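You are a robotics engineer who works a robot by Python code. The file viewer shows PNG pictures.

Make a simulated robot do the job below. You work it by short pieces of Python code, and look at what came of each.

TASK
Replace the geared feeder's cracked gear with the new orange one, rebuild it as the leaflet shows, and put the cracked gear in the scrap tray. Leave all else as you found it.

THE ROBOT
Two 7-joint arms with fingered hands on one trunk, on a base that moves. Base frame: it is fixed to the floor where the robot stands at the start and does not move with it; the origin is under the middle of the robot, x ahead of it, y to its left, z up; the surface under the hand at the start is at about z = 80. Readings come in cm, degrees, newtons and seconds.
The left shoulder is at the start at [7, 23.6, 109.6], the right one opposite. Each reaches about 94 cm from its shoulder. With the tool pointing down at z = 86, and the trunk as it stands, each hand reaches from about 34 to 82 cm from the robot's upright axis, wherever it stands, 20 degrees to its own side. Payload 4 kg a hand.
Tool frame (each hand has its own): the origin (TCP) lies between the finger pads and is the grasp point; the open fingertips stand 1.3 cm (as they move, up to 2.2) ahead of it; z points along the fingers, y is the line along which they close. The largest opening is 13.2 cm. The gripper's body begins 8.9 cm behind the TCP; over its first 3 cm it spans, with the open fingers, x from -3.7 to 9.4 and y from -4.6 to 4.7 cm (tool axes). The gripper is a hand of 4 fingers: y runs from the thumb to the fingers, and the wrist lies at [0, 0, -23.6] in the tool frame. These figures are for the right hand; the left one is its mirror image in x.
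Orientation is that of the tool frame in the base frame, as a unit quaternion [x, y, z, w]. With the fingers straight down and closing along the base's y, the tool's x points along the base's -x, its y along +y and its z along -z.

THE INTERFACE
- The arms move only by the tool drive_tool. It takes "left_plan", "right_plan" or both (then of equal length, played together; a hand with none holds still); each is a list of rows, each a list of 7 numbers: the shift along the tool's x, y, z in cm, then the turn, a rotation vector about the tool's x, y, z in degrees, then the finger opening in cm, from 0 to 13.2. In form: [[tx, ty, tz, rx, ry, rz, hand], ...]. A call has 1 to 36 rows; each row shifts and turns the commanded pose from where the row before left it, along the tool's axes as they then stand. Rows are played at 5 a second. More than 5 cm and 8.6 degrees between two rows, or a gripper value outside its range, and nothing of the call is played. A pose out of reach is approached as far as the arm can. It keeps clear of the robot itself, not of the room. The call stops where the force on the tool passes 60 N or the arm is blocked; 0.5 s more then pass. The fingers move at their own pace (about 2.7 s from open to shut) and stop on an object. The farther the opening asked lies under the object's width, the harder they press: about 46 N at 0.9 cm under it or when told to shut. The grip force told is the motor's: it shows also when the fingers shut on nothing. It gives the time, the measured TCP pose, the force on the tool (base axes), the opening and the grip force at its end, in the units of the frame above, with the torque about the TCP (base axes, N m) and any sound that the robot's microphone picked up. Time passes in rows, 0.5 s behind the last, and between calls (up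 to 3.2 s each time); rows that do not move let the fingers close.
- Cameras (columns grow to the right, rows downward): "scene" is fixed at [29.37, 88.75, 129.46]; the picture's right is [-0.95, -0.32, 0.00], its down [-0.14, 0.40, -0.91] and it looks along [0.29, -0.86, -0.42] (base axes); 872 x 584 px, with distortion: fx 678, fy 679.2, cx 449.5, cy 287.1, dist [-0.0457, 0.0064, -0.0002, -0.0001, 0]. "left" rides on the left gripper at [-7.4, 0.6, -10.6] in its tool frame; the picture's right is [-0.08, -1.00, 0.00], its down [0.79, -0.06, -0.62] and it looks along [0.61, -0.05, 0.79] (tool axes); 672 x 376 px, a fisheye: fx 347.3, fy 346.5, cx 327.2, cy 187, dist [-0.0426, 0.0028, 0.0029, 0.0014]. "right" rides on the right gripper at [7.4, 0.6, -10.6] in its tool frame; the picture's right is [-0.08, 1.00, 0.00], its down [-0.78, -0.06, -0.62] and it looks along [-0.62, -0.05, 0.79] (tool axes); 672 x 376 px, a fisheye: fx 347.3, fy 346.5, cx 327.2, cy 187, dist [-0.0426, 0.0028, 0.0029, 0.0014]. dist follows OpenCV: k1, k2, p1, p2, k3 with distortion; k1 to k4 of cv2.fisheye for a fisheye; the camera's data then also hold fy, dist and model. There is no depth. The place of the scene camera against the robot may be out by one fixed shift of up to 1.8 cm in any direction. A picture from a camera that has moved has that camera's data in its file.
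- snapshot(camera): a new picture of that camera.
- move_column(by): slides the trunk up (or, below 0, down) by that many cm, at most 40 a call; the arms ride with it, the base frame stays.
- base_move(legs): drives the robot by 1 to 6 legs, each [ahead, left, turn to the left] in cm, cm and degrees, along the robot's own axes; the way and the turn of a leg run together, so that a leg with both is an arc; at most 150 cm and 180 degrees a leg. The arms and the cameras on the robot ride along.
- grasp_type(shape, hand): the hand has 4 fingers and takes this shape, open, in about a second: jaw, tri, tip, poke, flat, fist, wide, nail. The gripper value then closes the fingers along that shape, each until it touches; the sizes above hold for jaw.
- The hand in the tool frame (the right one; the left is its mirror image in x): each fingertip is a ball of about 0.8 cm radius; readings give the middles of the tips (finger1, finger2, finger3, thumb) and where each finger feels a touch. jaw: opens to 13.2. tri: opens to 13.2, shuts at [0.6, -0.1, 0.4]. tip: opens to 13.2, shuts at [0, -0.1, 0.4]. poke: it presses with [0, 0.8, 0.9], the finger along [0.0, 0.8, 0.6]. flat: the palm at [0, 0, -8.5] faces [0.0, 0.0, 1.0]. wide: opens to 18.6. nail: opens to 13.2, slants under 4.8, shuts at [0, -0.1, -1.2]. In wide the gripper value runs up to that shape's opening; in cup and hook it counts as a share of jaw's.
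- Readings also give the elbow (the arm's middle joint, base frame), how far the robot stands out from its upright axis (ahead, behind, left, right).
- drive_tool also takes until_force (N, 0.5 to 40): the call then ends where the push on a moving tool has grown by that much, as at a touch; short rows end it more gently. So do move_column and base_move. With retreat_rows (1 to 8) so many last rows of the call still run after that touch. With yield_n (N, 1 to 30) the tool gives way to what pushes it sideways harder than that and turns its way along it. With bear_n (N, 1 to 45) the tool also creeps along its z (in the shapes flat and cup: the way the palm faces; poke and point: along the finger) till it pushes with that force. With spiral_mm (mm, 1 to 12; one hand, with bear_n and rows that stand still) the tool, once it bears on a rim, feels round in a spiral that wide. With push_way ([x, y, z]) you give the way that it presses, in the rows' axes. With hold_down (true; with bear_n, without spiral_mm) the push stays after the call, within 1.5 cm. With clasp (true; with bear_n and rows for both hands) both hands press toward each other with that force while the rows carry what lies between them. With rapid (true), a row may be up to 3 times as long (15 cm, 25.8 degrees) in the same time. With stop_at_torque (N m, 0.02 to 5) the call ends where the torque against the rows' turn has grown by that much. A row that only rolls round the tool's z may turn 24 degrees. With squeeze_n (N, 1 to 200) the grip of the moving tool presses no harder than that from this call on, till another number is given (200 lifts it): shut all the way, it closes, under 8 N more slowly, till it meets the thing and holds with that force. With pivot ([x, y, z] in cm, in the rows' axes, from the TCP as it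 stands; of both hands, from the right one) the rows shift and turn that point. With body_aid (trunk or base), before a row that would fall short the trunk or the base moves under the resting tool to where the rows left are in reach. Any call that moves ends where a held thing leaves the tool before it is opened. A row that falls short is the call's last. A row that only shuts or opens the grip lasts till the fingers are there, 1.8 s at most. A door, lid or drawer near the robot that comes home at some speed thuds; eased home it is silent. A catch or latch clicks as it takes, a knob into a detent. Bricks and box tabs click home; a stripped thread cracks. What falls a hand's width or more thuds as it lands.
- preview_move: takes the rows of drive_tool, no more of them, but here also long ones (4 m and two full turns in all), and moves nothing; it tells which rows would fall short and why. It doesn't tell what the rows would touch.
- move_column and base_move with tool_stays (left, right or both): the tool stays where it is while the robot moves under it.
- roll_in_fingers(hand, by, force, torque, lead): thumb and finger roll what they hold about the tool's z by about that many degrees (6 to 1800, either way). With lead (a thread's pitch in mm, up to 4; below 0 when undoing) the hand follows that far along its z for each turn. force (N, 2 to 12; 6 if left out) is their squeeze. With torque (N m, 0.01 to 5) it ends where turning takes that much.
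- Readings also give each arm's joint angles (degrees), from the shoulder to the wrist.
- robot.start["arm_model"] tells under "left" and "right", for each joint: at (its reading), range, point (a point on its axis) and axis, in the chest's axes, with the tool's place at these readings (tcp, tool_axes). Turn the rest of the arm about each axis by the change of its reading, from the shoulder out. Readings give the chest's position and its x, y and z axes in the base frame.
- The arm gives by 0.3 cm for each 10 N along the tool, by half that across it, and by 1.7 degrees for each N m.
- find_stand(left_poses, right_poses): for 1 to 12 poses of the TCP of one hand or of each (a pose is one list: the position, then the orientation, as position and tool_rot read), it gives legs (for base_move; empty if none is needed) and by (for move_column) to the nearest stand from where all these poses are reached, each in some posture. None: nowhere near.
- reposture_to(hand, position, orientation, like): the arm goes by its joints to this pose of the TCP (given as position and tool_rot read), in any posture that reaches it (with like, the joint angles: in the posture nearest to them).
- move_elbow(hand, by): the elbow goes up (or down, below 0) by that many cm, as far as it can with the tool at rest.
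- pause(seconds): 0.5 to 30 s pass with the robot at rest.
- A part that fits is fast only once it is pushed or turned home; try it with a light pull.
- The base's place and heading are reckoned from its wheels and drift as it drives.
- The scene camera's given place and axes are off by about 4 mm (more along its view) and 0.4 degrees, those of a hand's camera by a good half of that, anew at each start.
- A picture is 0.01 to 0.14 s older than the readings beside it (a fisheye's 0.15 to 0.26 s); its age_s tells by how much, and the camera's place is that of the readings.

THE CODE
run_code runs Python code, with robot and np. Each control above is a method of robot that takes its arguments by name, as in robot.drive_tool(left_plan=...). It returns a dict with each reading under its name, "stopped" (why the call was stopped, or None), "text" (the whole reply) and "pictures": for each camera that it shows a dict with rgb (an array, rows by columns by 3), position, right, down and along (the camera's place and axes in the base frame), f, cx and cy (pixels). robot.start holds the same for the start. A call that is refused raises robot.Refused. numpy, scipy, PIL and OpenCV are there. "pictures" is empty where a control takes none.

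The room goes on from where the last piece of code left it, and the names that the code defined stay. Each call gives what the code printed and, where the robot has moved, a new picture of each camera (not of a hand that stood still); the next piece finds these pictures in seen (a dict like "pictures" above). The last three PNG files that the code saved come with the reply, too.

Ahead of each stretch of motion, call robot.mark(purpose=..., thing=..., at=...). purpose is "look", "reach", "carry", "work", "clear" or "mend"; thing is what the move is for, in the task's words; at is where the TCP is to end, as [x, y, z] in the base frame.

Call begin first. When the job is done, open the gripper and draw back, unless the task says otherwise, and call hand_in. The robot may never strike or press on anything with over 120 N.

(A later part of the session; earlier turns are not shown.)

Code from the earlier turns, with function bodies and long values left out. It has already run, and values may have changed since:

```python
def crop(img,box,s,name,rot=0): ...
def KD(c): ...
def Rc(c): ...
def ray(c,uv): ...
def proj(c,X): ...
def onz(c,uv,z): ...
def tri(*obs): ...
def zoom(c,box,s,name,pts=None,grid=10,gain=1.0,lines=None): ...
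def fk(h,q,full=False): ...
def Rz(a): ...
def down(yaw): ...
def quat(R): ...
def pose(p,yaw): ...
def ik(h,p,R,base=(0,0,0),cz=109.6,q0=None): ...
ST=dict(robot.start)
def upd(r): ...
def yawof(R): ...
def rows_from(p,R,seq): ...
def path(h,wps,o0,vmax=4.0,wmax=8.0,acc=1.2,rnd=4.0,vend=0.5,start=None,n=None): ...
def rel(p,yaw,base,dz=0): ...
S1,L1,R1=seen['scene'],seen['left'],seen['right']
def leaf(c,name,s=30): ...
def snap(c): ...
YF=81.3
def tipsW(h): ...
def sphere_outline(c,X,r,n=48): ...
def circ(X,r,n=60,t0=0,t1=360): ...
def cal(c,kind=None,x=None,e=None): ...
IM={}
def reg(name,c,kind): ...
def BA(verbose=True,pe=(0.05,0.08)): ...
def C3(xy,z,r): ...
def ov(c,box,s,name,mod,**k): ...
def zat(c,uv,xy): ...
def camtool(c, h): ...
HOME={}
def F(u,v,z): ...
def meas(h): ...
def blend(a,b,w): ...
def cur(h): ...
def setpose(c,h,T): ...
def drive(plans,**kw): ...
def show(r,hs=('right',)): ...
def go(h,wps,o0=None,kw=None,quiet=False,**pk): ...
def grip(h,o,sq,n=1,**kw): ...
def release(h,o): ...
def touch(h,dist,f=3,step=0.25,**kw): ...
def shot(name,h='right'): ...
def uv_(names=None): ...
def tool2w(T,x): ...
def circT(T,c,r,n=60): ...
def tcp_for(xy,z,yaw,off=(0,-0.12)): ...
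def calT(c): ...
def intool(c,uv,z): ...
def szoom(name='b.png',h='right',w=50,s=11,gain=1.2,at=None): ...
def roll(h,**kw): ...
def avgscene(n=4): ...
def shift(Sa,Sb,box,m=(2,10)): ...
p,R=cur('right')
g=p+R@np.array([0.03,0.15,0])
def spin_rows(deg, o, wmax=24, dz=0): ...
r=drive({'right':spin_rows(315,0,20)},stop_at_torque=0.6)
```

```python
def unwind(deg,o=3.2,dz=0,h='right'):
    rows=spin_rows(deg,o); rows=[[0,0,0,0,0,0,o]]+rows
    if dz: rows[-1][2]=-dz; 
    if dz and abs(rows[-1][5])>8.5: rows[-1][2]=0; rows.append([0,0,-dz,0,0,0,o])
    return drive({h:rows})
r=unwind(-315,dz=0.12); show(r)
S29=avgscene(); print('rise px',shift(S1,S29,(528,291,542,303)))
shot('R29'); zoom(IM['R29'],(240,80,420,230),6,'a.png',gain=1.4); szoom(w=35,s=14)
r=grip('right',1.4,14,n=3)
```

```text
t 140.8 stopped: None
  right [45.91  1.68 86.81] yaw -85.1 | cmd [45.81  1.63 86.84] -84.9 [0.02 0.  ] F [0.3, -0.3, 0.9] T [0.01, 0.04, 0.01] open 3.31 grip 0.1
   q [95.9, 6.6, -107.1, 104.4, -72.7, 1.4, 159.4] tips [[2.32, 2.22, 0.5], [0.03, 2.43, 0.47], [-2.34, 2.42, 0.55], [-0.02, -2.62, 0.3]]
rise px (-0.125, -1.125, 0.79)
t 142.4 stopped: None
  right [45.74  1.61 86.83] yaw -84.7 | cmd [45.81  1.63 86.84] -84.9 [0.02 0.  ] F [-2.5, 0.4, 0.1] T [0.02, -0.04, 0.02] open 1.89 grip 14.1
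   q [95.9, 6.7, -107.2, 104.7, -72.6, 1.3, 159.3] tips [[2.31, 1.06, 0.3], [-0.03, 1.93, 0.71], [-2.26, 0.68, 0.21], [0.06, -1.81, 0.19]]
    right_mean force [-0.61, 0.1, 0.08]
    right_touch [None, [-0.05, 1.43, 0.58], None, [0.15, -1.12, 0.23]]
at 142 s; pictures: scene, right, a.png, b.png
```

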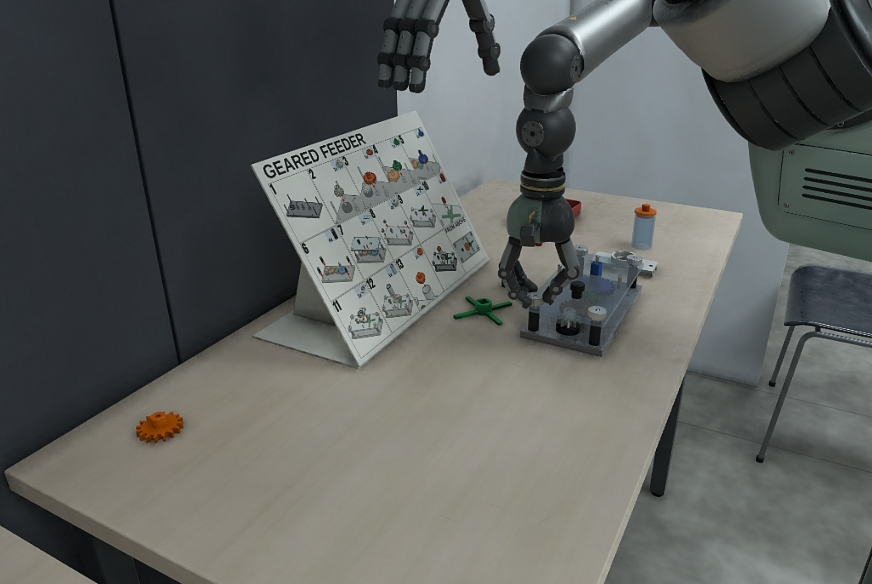

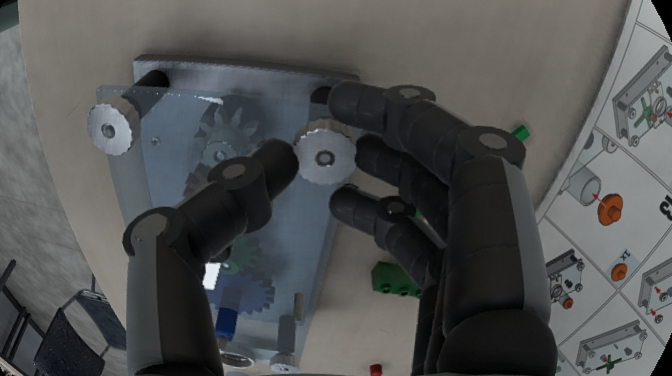

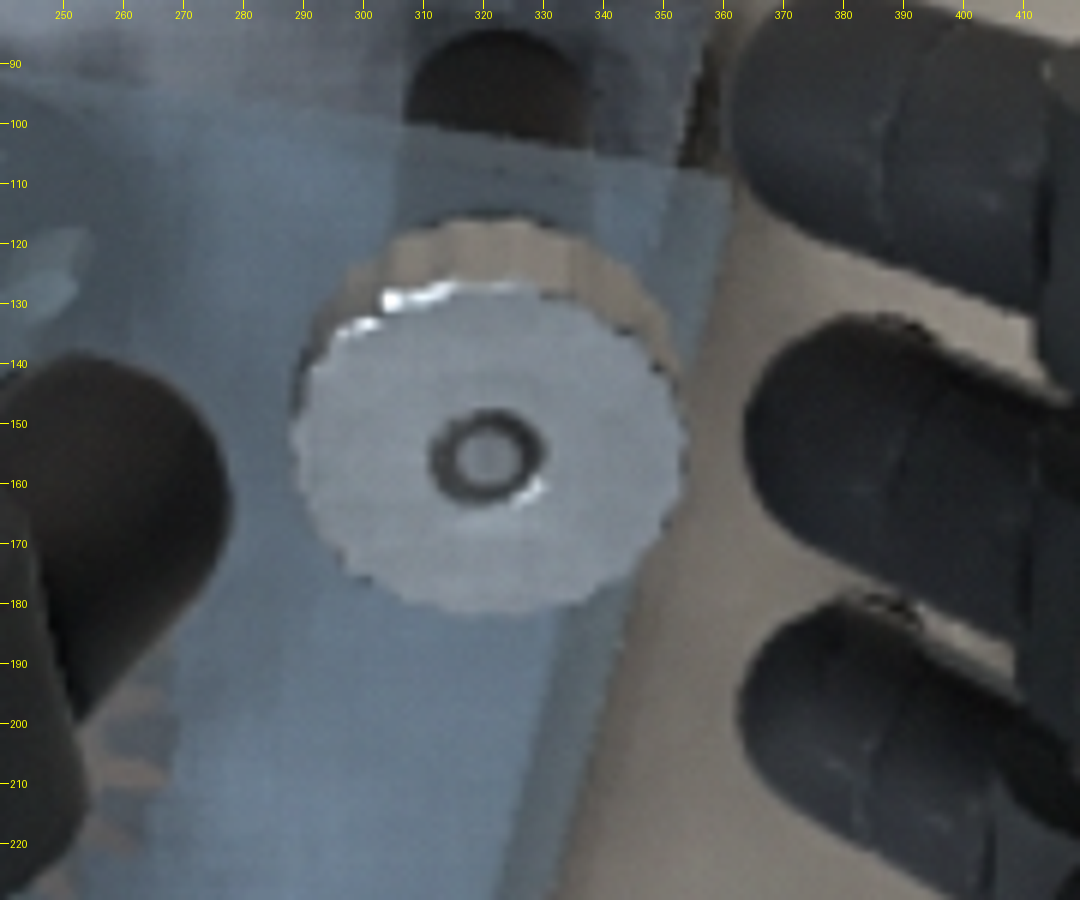

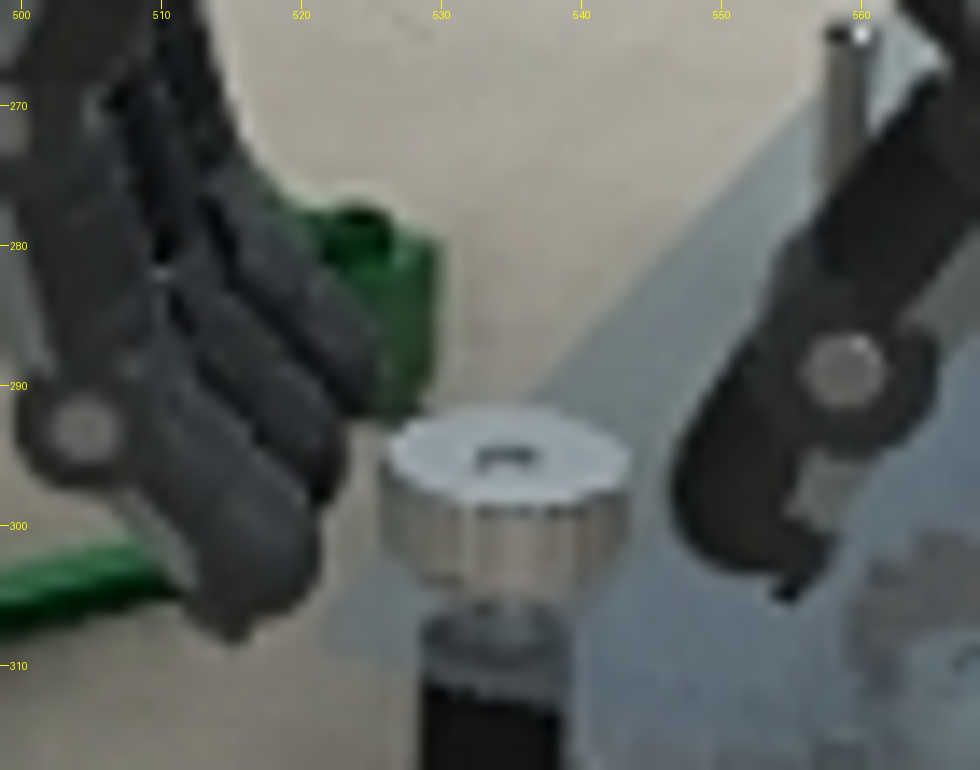

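```python
PITCH=0.15
def turn_off(deg=315,pull=0.12,o=1.4,h='right'):
    rows=spin_rows(deg,o,22); rise=PITCH*deg/360
    rows[0][2]=-rise*0.6; rows[-1][2]=-rise*0.4-pull
    rows+=[[0,0,0,0,0,0,o]]*2
    return drive({h:rows},stop_at_torque=0.6)
def brief(r,h='right'):
    print('t',r['t'],r['stopped'],'p',ST[h+'_position'],'cmd',cur(h)[0],'Fmean',r.get(h+'_mean force'),'F',ST[h+'_contact_force'],'T',ST[h+'_ft_torque'],'grip',ST[h+'_finger_force'],'touch',r.get(h+'_touch'),'j7',ST[h+'_joint angles'][6],r.get('heard',''))
r=turn_off(); brief(r)
shot('R30'); zoom(IM['R30'],(240,80,420,230),6,'a.png',gain=1.4); szoom(w=35,s=14);
```

```text
t 146.7 None p [45.7, 1.62, 87.08] cmd [45.79  1.63 87.09] Fmean [-1.42, 1.84, -1.89] F [-1.4, 3.1, -1.6] T [-0.03, 0.0, -0.05] grip 5.7 touch [None, [-0.01, 1.35, 0.6], None, [-0.01, -1.07, 0.41]] j7 -144.3
at 147 s; pictures: scene, right, a.png, b.png
```

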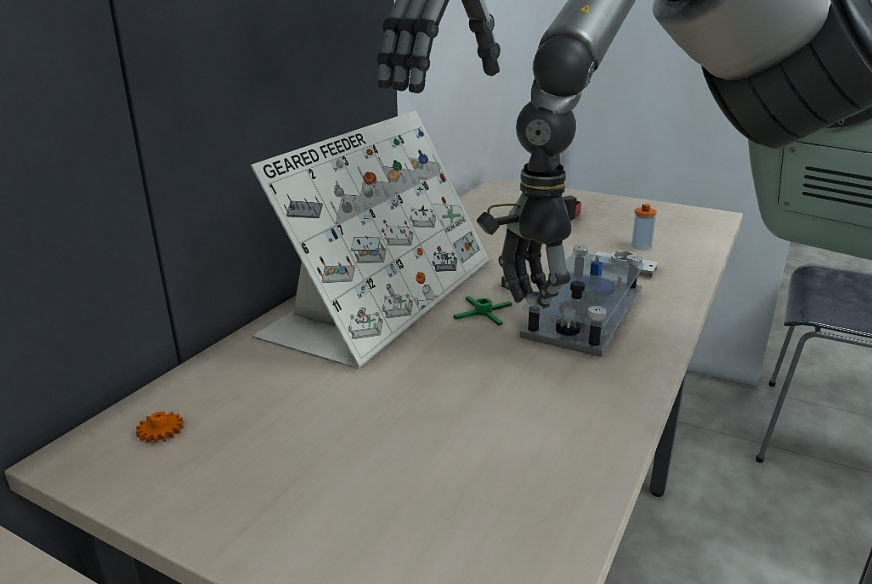

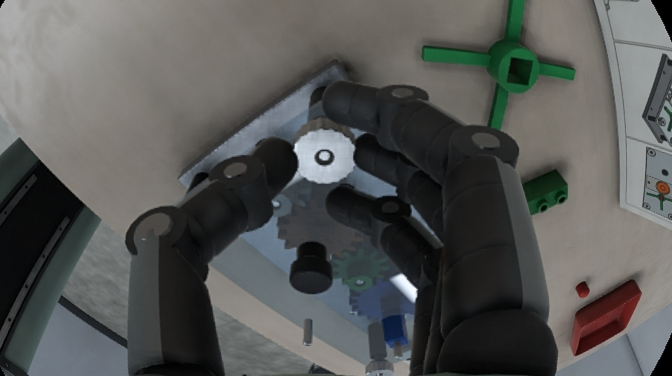

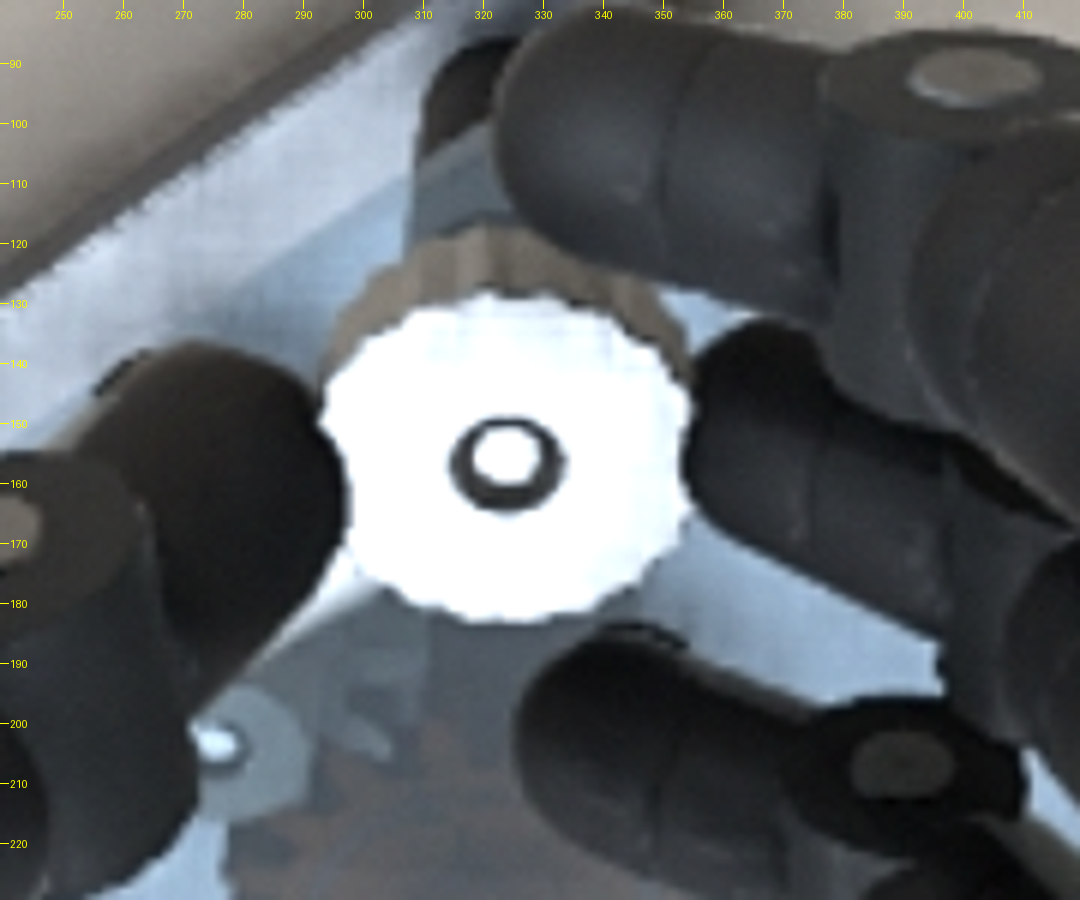

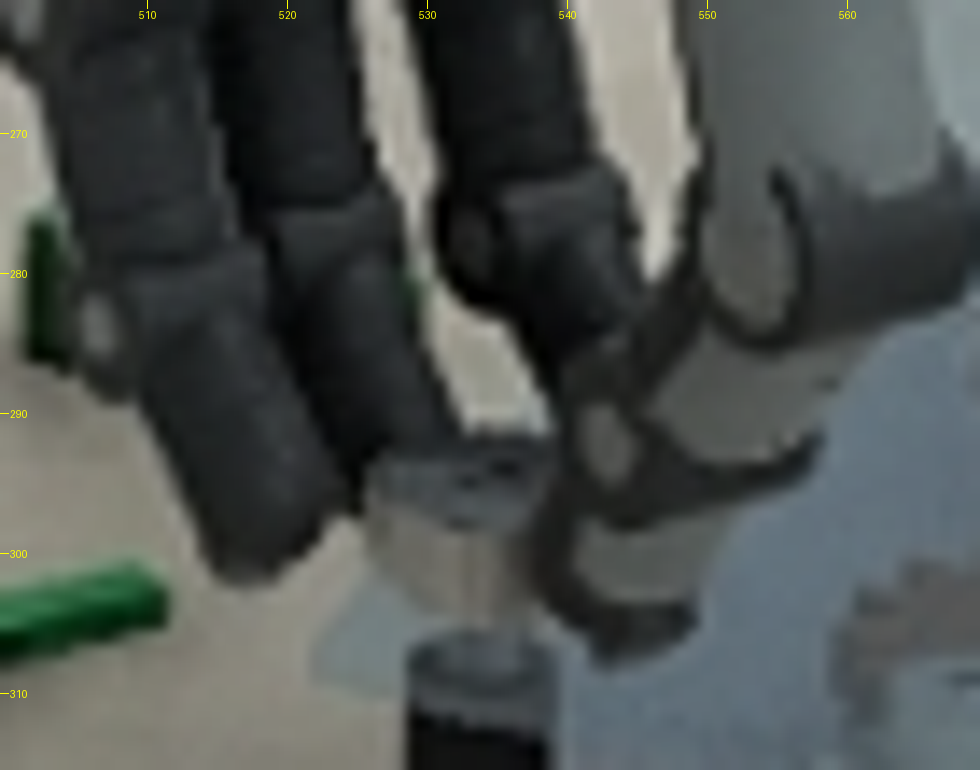

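```python
def cycle_off(deg=315,box=None,h='right',o=1.0):
    r=unwind(-deg,dz=-0.12)
    if r['stopped']: brief(r); return r,'stop'
    if box is not None: print('  rise px',shift(S1,avgscene(2),box,m=(2,12)))
    r=drive({h:[[0,0,0,0,0,0,o]]*3},squeeze_n=14)
    if ST[h+'_finger_force']<5:
        r=upd(robot.pause(seconds=0.6))
    if ST[h+'_finger_force']<5: brief(r); return r,'nogrip'
    r=turn_off(deg,o=o); brief(r)
    if r['stopped']: return r,'stop'
    return r,('free' if r[h+'_mean force'][2]>-0.7 else 'on')
for i in range(3):
    r,s=cycle_off(box=(528,291,542,303)); print(i,s)
    if s!='on': break
shot('R31'); zoom(IM['R31'],(240,80,420,230),6,'a.png',gain=1.4); szoom(w=35,s=14);
```

```text
rise px (-0.25, -1.625, 0.76)
t 156.9 None p [45.67, 1.62, 87.0] cmd [45.77  1.61 87.19] Fmean [-3.87, 2.29, -2.39] F [-3.8, 2.0, -1.5] T [-0.01, 0.02, -0.03] grip 13.9 touch [None, [0.11, 1.44, 0.6], None, [0.09, -1.1, 0.33]] j7 -144.3 
0 on
  rise px (-0.125, -2.0, 0.79)
t 167.9 None p [45.74, 1.73, 87.25] cmd [45.77  1.6  87.32] Fmean [-3.55, 2.14, -0.59] F [-3.9, 2.3, -2.6] T [0.0, 0.01, -0.03] grip 13.7 touch [None, [-0.01, 1.4, 0.58], None, [0.0, -0.99, 0.41]] j7 -145.0 
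1 free
at 168 s; pictures: scene, a.png, b.png
```

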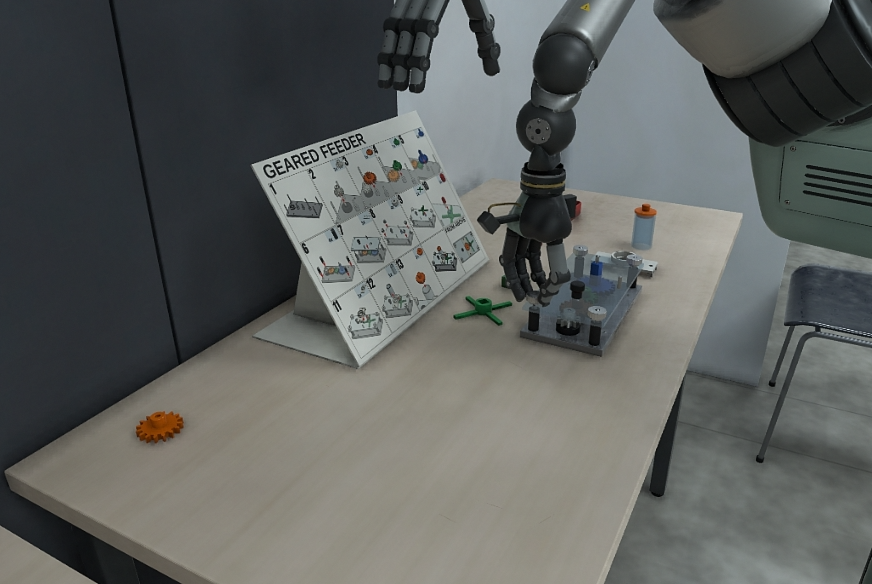

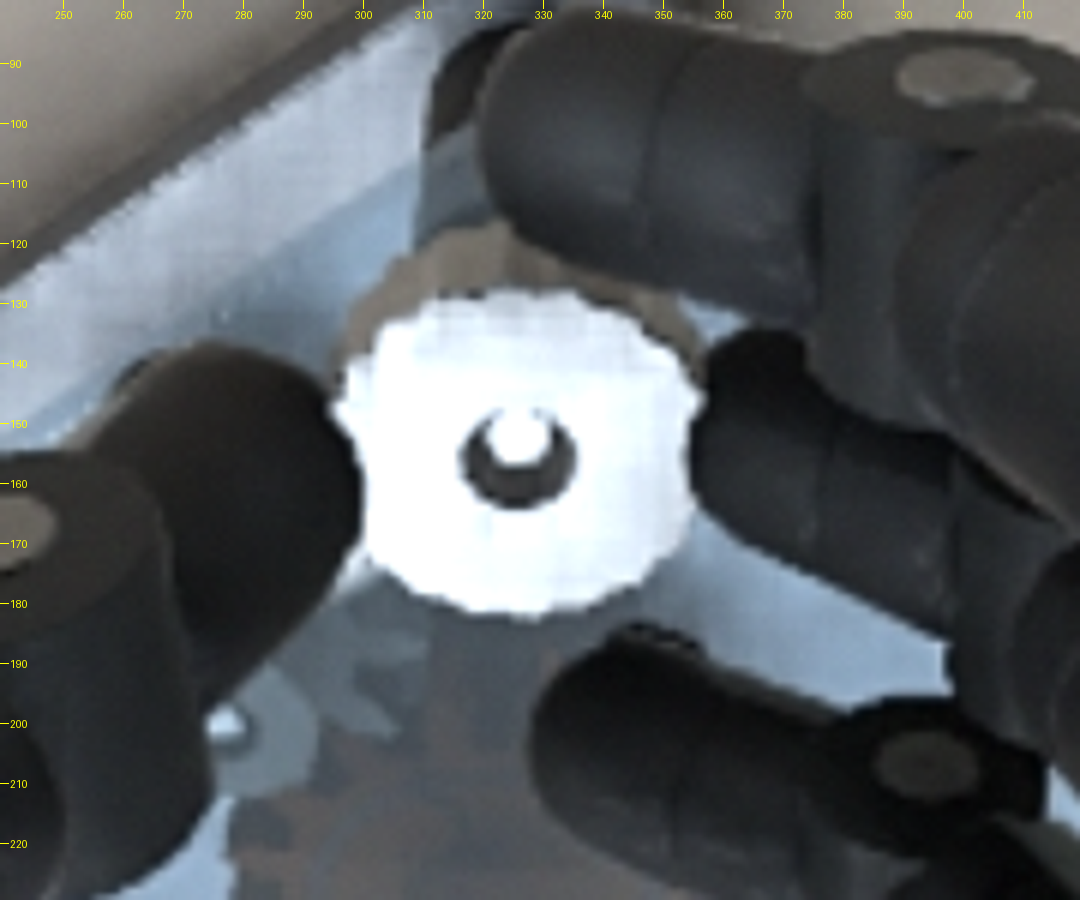

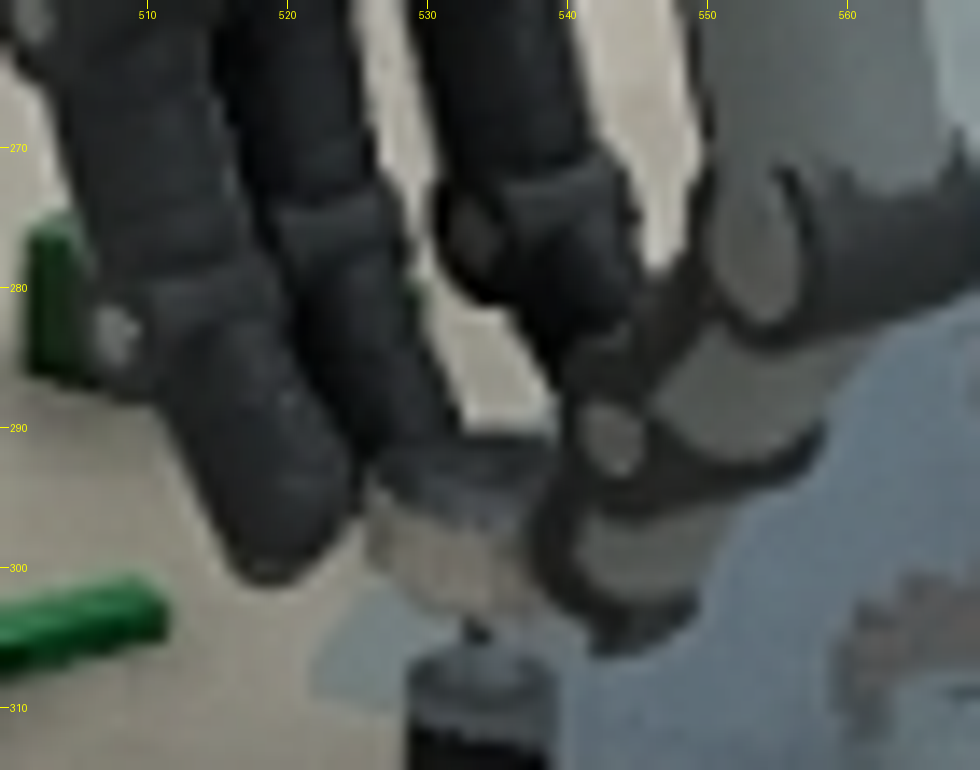

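```python
r=upd(robot.pause(seconds=0.6)); brief(r)
if r['right_mean force'][2]>-1.2:
    r=drive({'right':[[0,0,-0.1,0,0,0,1.0]]*4},until_force=3.5); brief(r)
shot('R32'); zoom(IM['R32'],(240,80,420,230),6,'a.png',gain=1.0); szoom(w=35,s=14);
```

```text
t 168.5 None p [45.75, 1.73, 87.25] cmd [45.77  1.6  87.32] Fmean [-4.13, 1.95, -1.42] F [-3.6, 2.4, -0.6] T [-0.01, -0.02, -0.03] grip 14.6 touch [None, [-0.03, 1.44, 0.57], None, [-0.01, -1.04, 0.42]] j7 -145.0
at 169 s; pictures: scene, a.png, b.png
```

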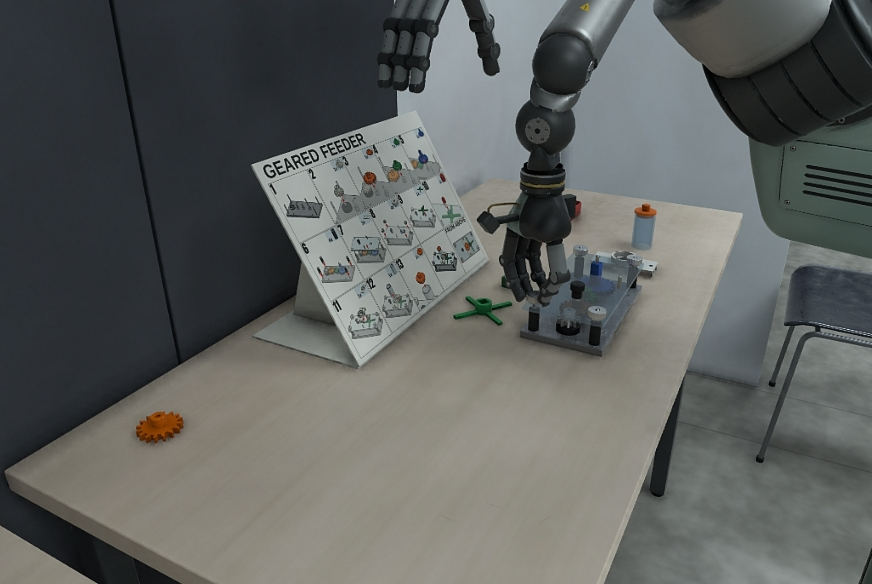

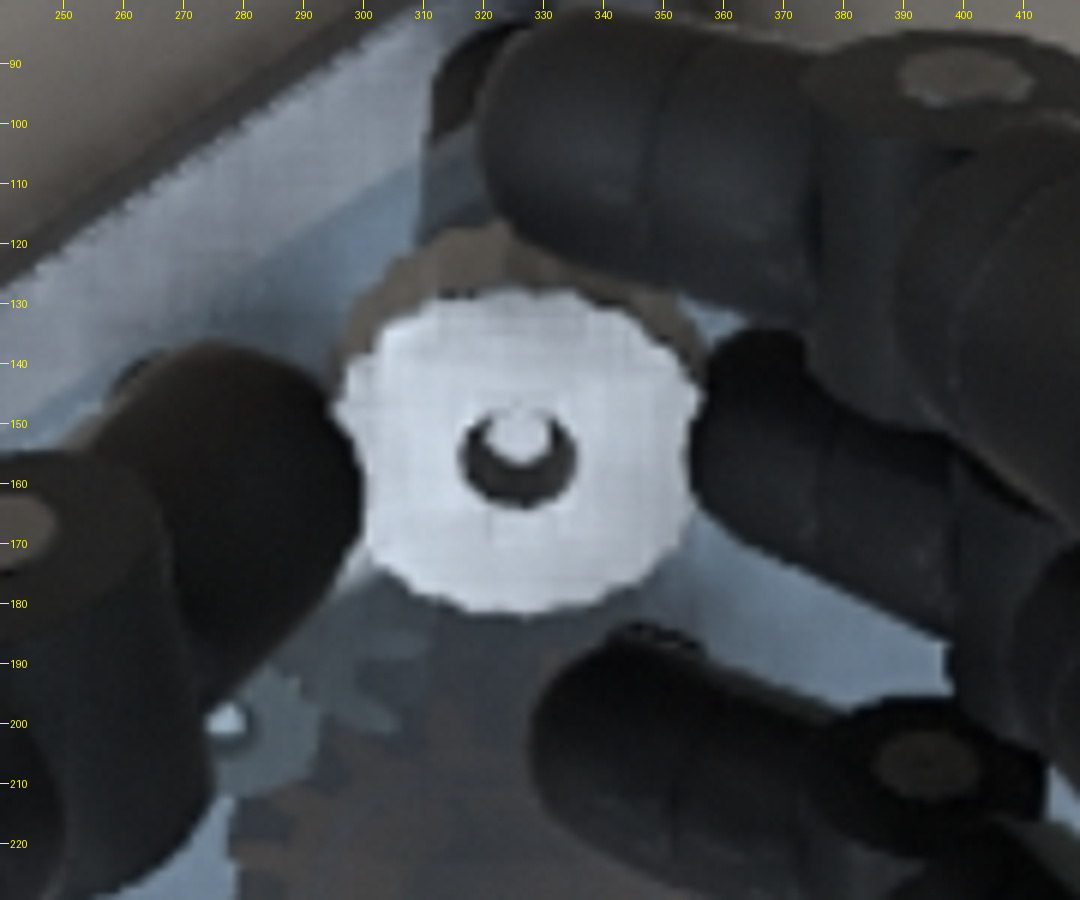

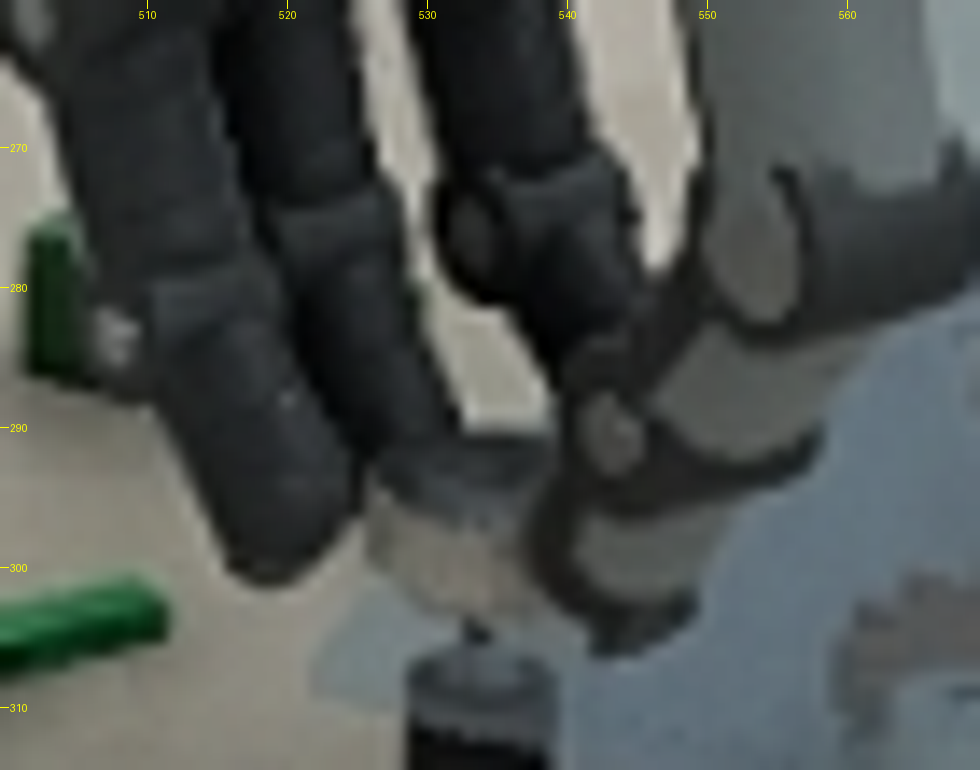

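```python
PITCH=0.10; PULL=0.2
def turn_off(deg=315,pull=PULL,o=1.0,h='right'):
    rows=spin_rows(deg,o,23); rise=PITCH*deg/360
    rows[0][2]=-rise*0.6; rows[-1][2]=-rise*0.4-pull
    rows+=[[0,0,0,0,0,0,o]]*3
    return drive({h:rows},stop_at_torque=0.6)
def cycle_off(deg=315,box=None,h='right',o=1.0,dz=-PULL,pull=PULL):
    r=unwind(-deg,dz=dz)
    if r['stopped']: brief(r); return r,'stop'
    if box is not None: print('  rise px',shift(S1,avgscene(2),box,m=(2,12)))
    r=drive({h:[[0,0,0,0,0,0,o]]*3},squeeze_n=14)
    if ST[h+'_finger_force']<5:
        r=upd(robot.pause(seconds=0.6))
    if ST[h+'_finger_force']<5: brief(r); return r,'nogrip'
    r=turn_off(deg,o=o,pull=pull); brief(r)
    if r['stopped']: return r,'stop'
    return r,('free' if r[h+'_mean force'][2]>-1.0 else 'on')
for i in range(4):
    r,s=cycle_off(box=(528,291,542,303),dz=-0.35 if i==0 else -PULL); print(i,s)
    if s!='on': break
shot('R31'); zoom(IM['R31'],(240,80,420,230),6,'a.png',gain=1.0); szoom(w=35,s=14);
```

```text
rise px (0.25, -2.5, 0.72)
t 179.5 None p [45.54, 1.76, 87.25] cmd [45.74  1.61 87.27] Fmean [-1.91, 2.05, 0.01] F [-2.1, 1.8, -0.9] T [0.0, 0.01, 0.0] grip 14.6 touch [None, [0.06, 1.46, 0.55], None, [0.1, -0.94, 0.36]] j7 -144.1 
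0 free
at 179 s; pictures: scene, a.png, b.png
```

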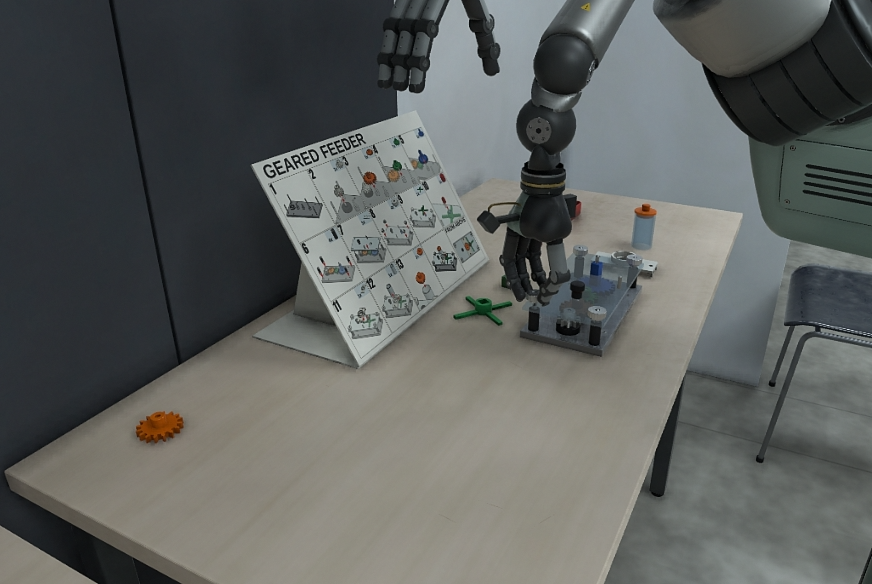

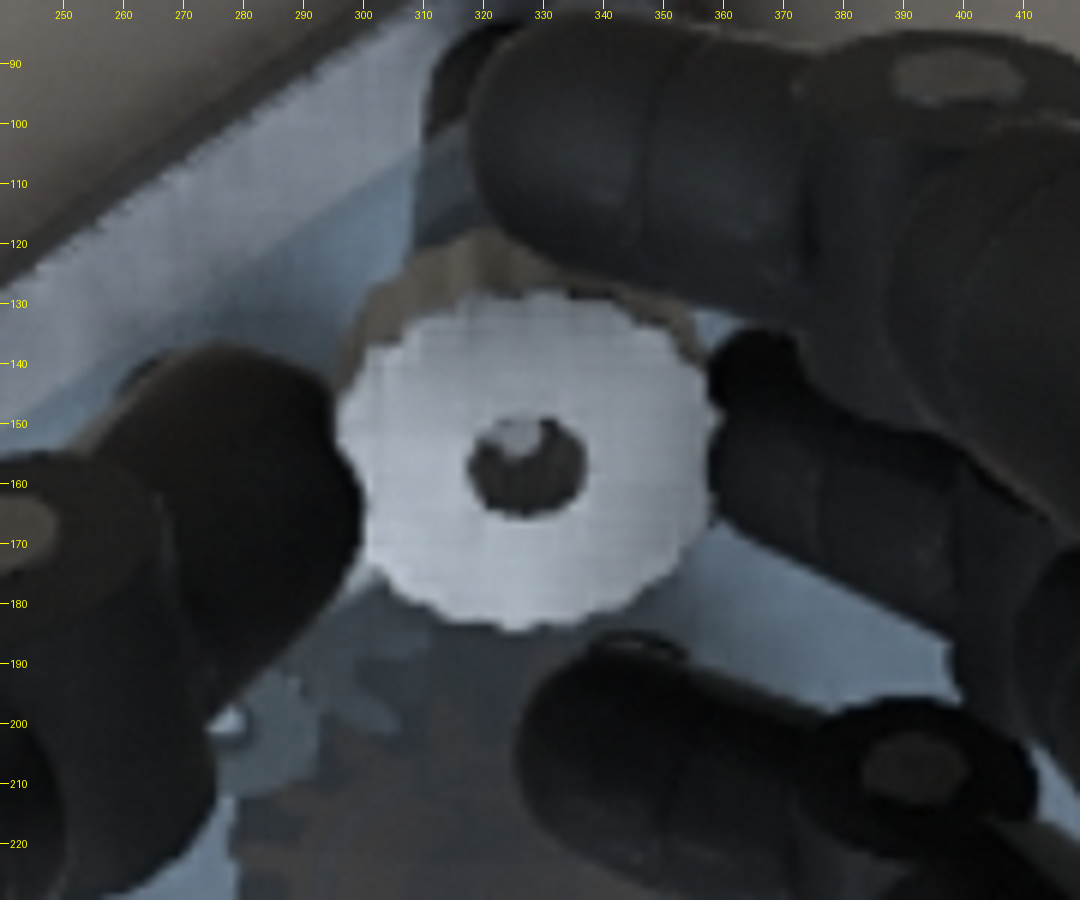

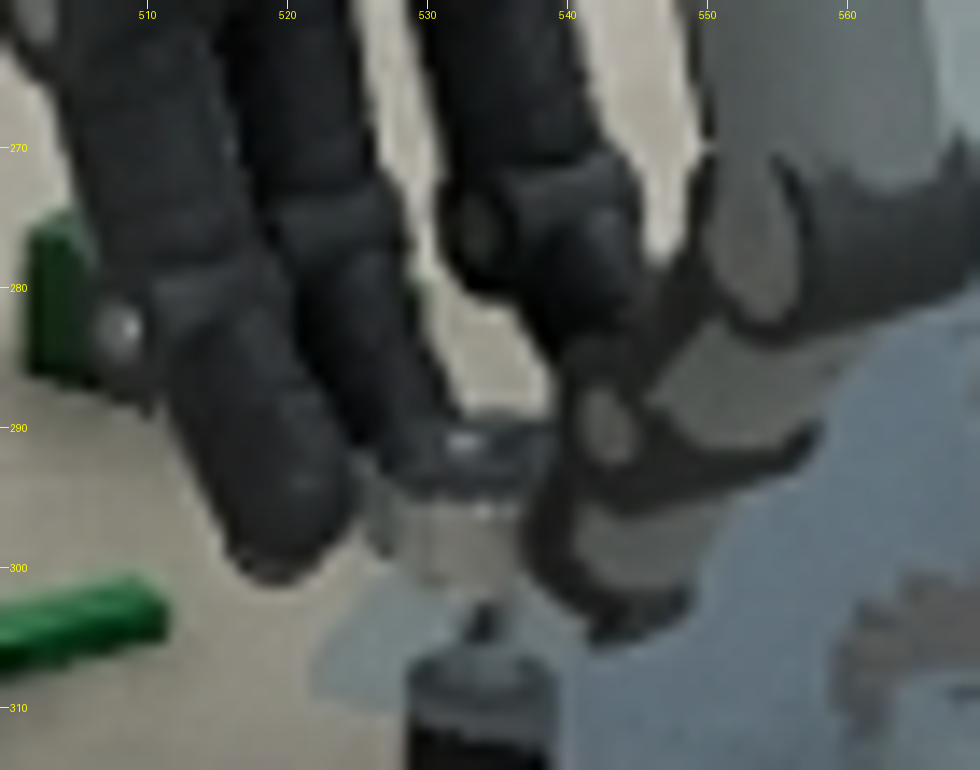

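```python
HOME['A']=cur('right')
robot.mark(purpose='carry',thing='thumb nut (far left)',at=list(cur('right')[0]+[0,0,2.5]))
r=drive({'right':[[0,-0.1,-0.2,0,0,0,1.0],[0,-0.05,-0.3,0,0,0,1.0]]+[[0,0,-0.4,0,0,0,1.0]]*5},until_force=5); brief(r)
shot('R33'); zoom(IM['R33'],(240,60,420,230),6,'a.png',gain=1.0); szoom(w=35,s=14);
```

```text
t 181.3 None p [45.69, 1.65, 89.87] cmd [45.63  1.69 89.78] Fmean None F [0.5, 0.0, -0.1] T [0.02, 0.01, -0.05] grip 13.9 touch [None, [0.13, 1.64, 0.58], None, [0.11, -0.91, 0.43]] j7 -143.3
at 181 s; pictures: scene, right, a.png, b.png
```

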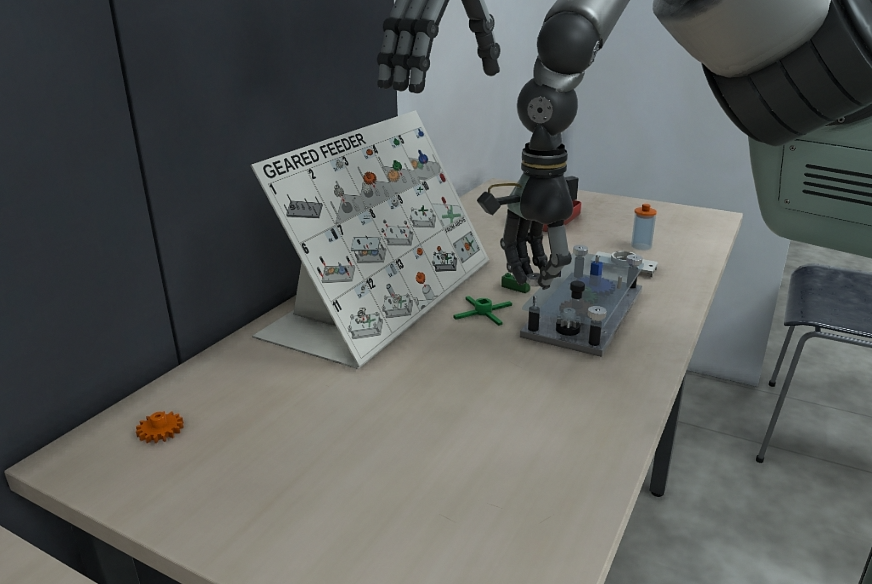

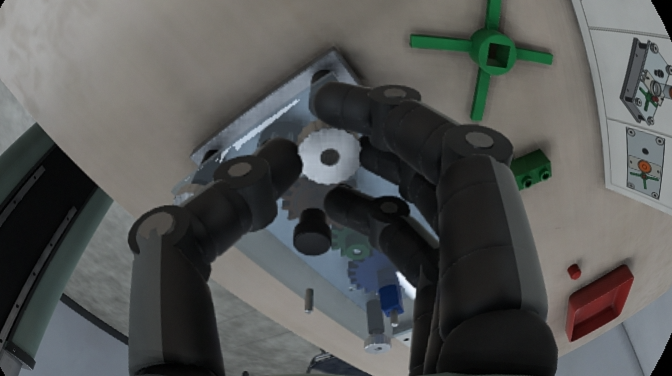

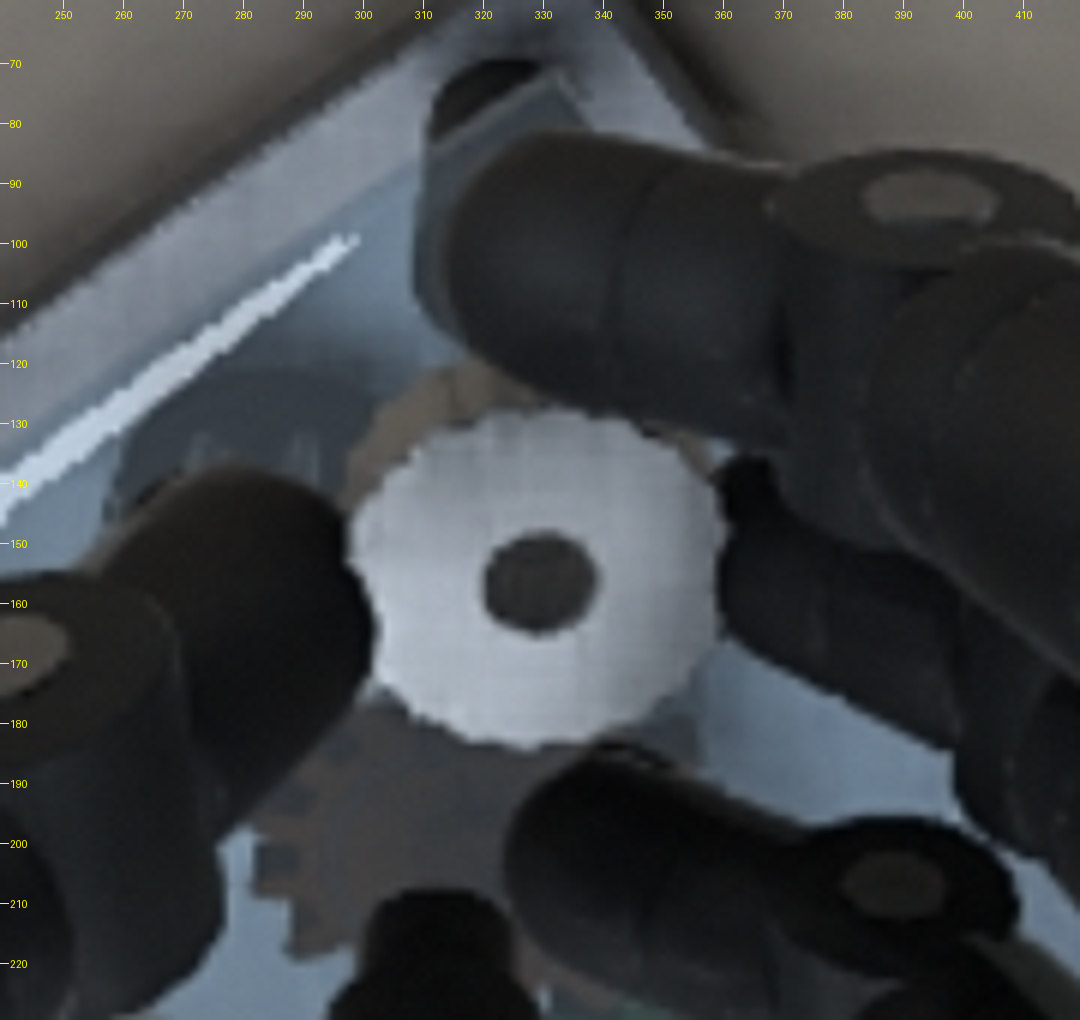

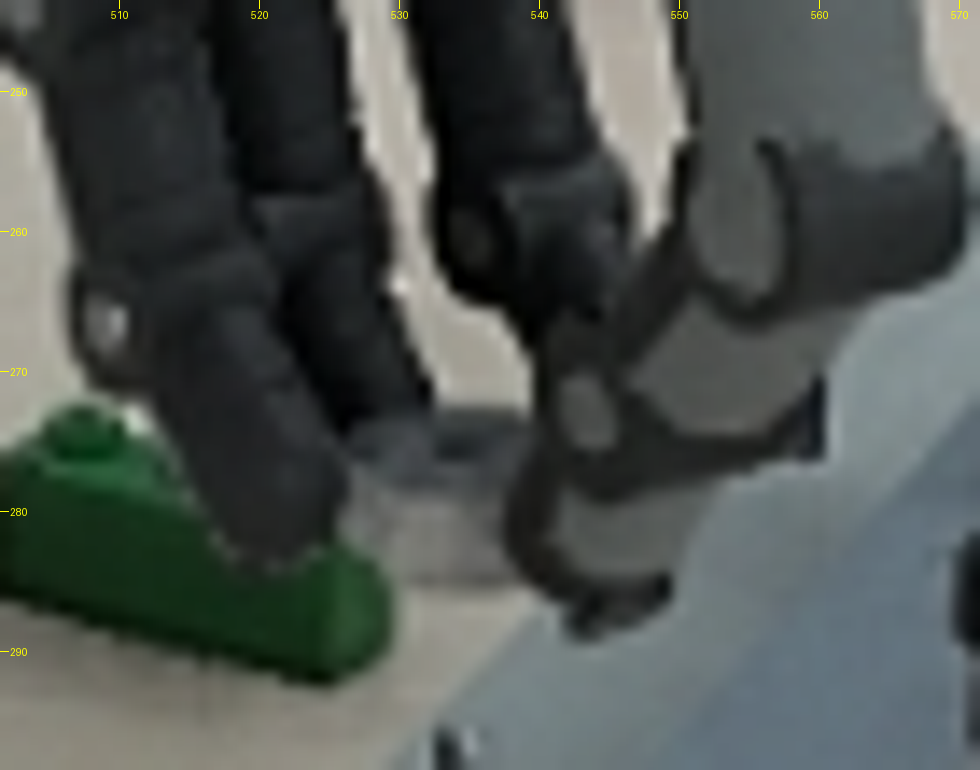

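```python
def yawwps(pts,y0,y1,o):
    # spread a long yaw change over the way points by path length
    P_=[cur('right')[0]]+[np.array(p,float) for p in pts]; L=np.r_[0,np.cumsum([np.linalg.norm(b-a) for a,b in zip(P_[:-1],P_[1:])])]
    return [(p,down(y0+(y1-y0)*l/L[-1]),o) for p,l in zip(P_[1:],L[1:])]
s=F(-17.5,11.5,0); p,_=cur('right')
robot.mark(purpose='carry',thing='thumb nut (far left)',at=list(s+[0,0,81.5]))
r=go('right',[(s+[0,0,89.5],down(110),1.0),(s+[0,0,84.5],down(YF),1.0),(s+[0,0,82.2],down(YF),1.0)],kw=dict(rapid=True),wmax=18,vmax=3,rnd=4)
if r['stopped'] is None: r=touch('right',1.2,2.0,0.2)
shot('R34'); zoom(IM['R34'],(240,60,420,230),6,'a.png',gain=1.2); szoom(w=35,s=14);
```

```text
!! pose off [-4.57 -3.52  7.5 ]
t 183.2 stopped: None
  right [49.04  3.74 89.7 ] yaw -179.4 | cmd [49.04  3.74 89.7 ] -179.4 [0.23 0.  ] F [0.4, -0.1, -0.8] T [0.0, 0.01, 0.03] open 1.3 grip 14.6
   q [124.7, -12.7, -136.1, 102.9, -31.4, 22.4, -90.0] tips [[2.35, 0.54, 0.24], [-0.05, 2.12, 0.69], [-2.29, 0.55, 0.25], [-0.03, -1.68, 0.29]]
    right_touch [None, [0.11, 1.52, 0.61], None, [0.02, -0.94, 0.41]]
    right hand out of reach, approached as far as the arm can row 4 (row 4: the arm would meet the other arm; short by 0.6 cm and 7.0 degrees)
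t 184.7 stopped: None
  right [48.95  3.84 89.  ] yaw -178.9 | cmd [49.    3.79 88.75] -179.1 [ 0.17 -0.06] F [-0.7, 1.2, -0.6] T [0.0, -0.01, 0.02] open 1.3 grip 13.7
   q [126.5, -16.1, -140.2, 103.0, -25.1, 22.8, -87.5] tips [[2.35, 0.54, 0.24], [-0.05, 2.12, 0.69], [-2.29, 0.55, 0.25], [-0.03, -1.68, 0.29]]
    right_touch [None, [0.08, 1.49, 0.64], None, [0.07, -0.86, 0.31]]
at 185 s; pictures: scene, right, a.png, b.png
```

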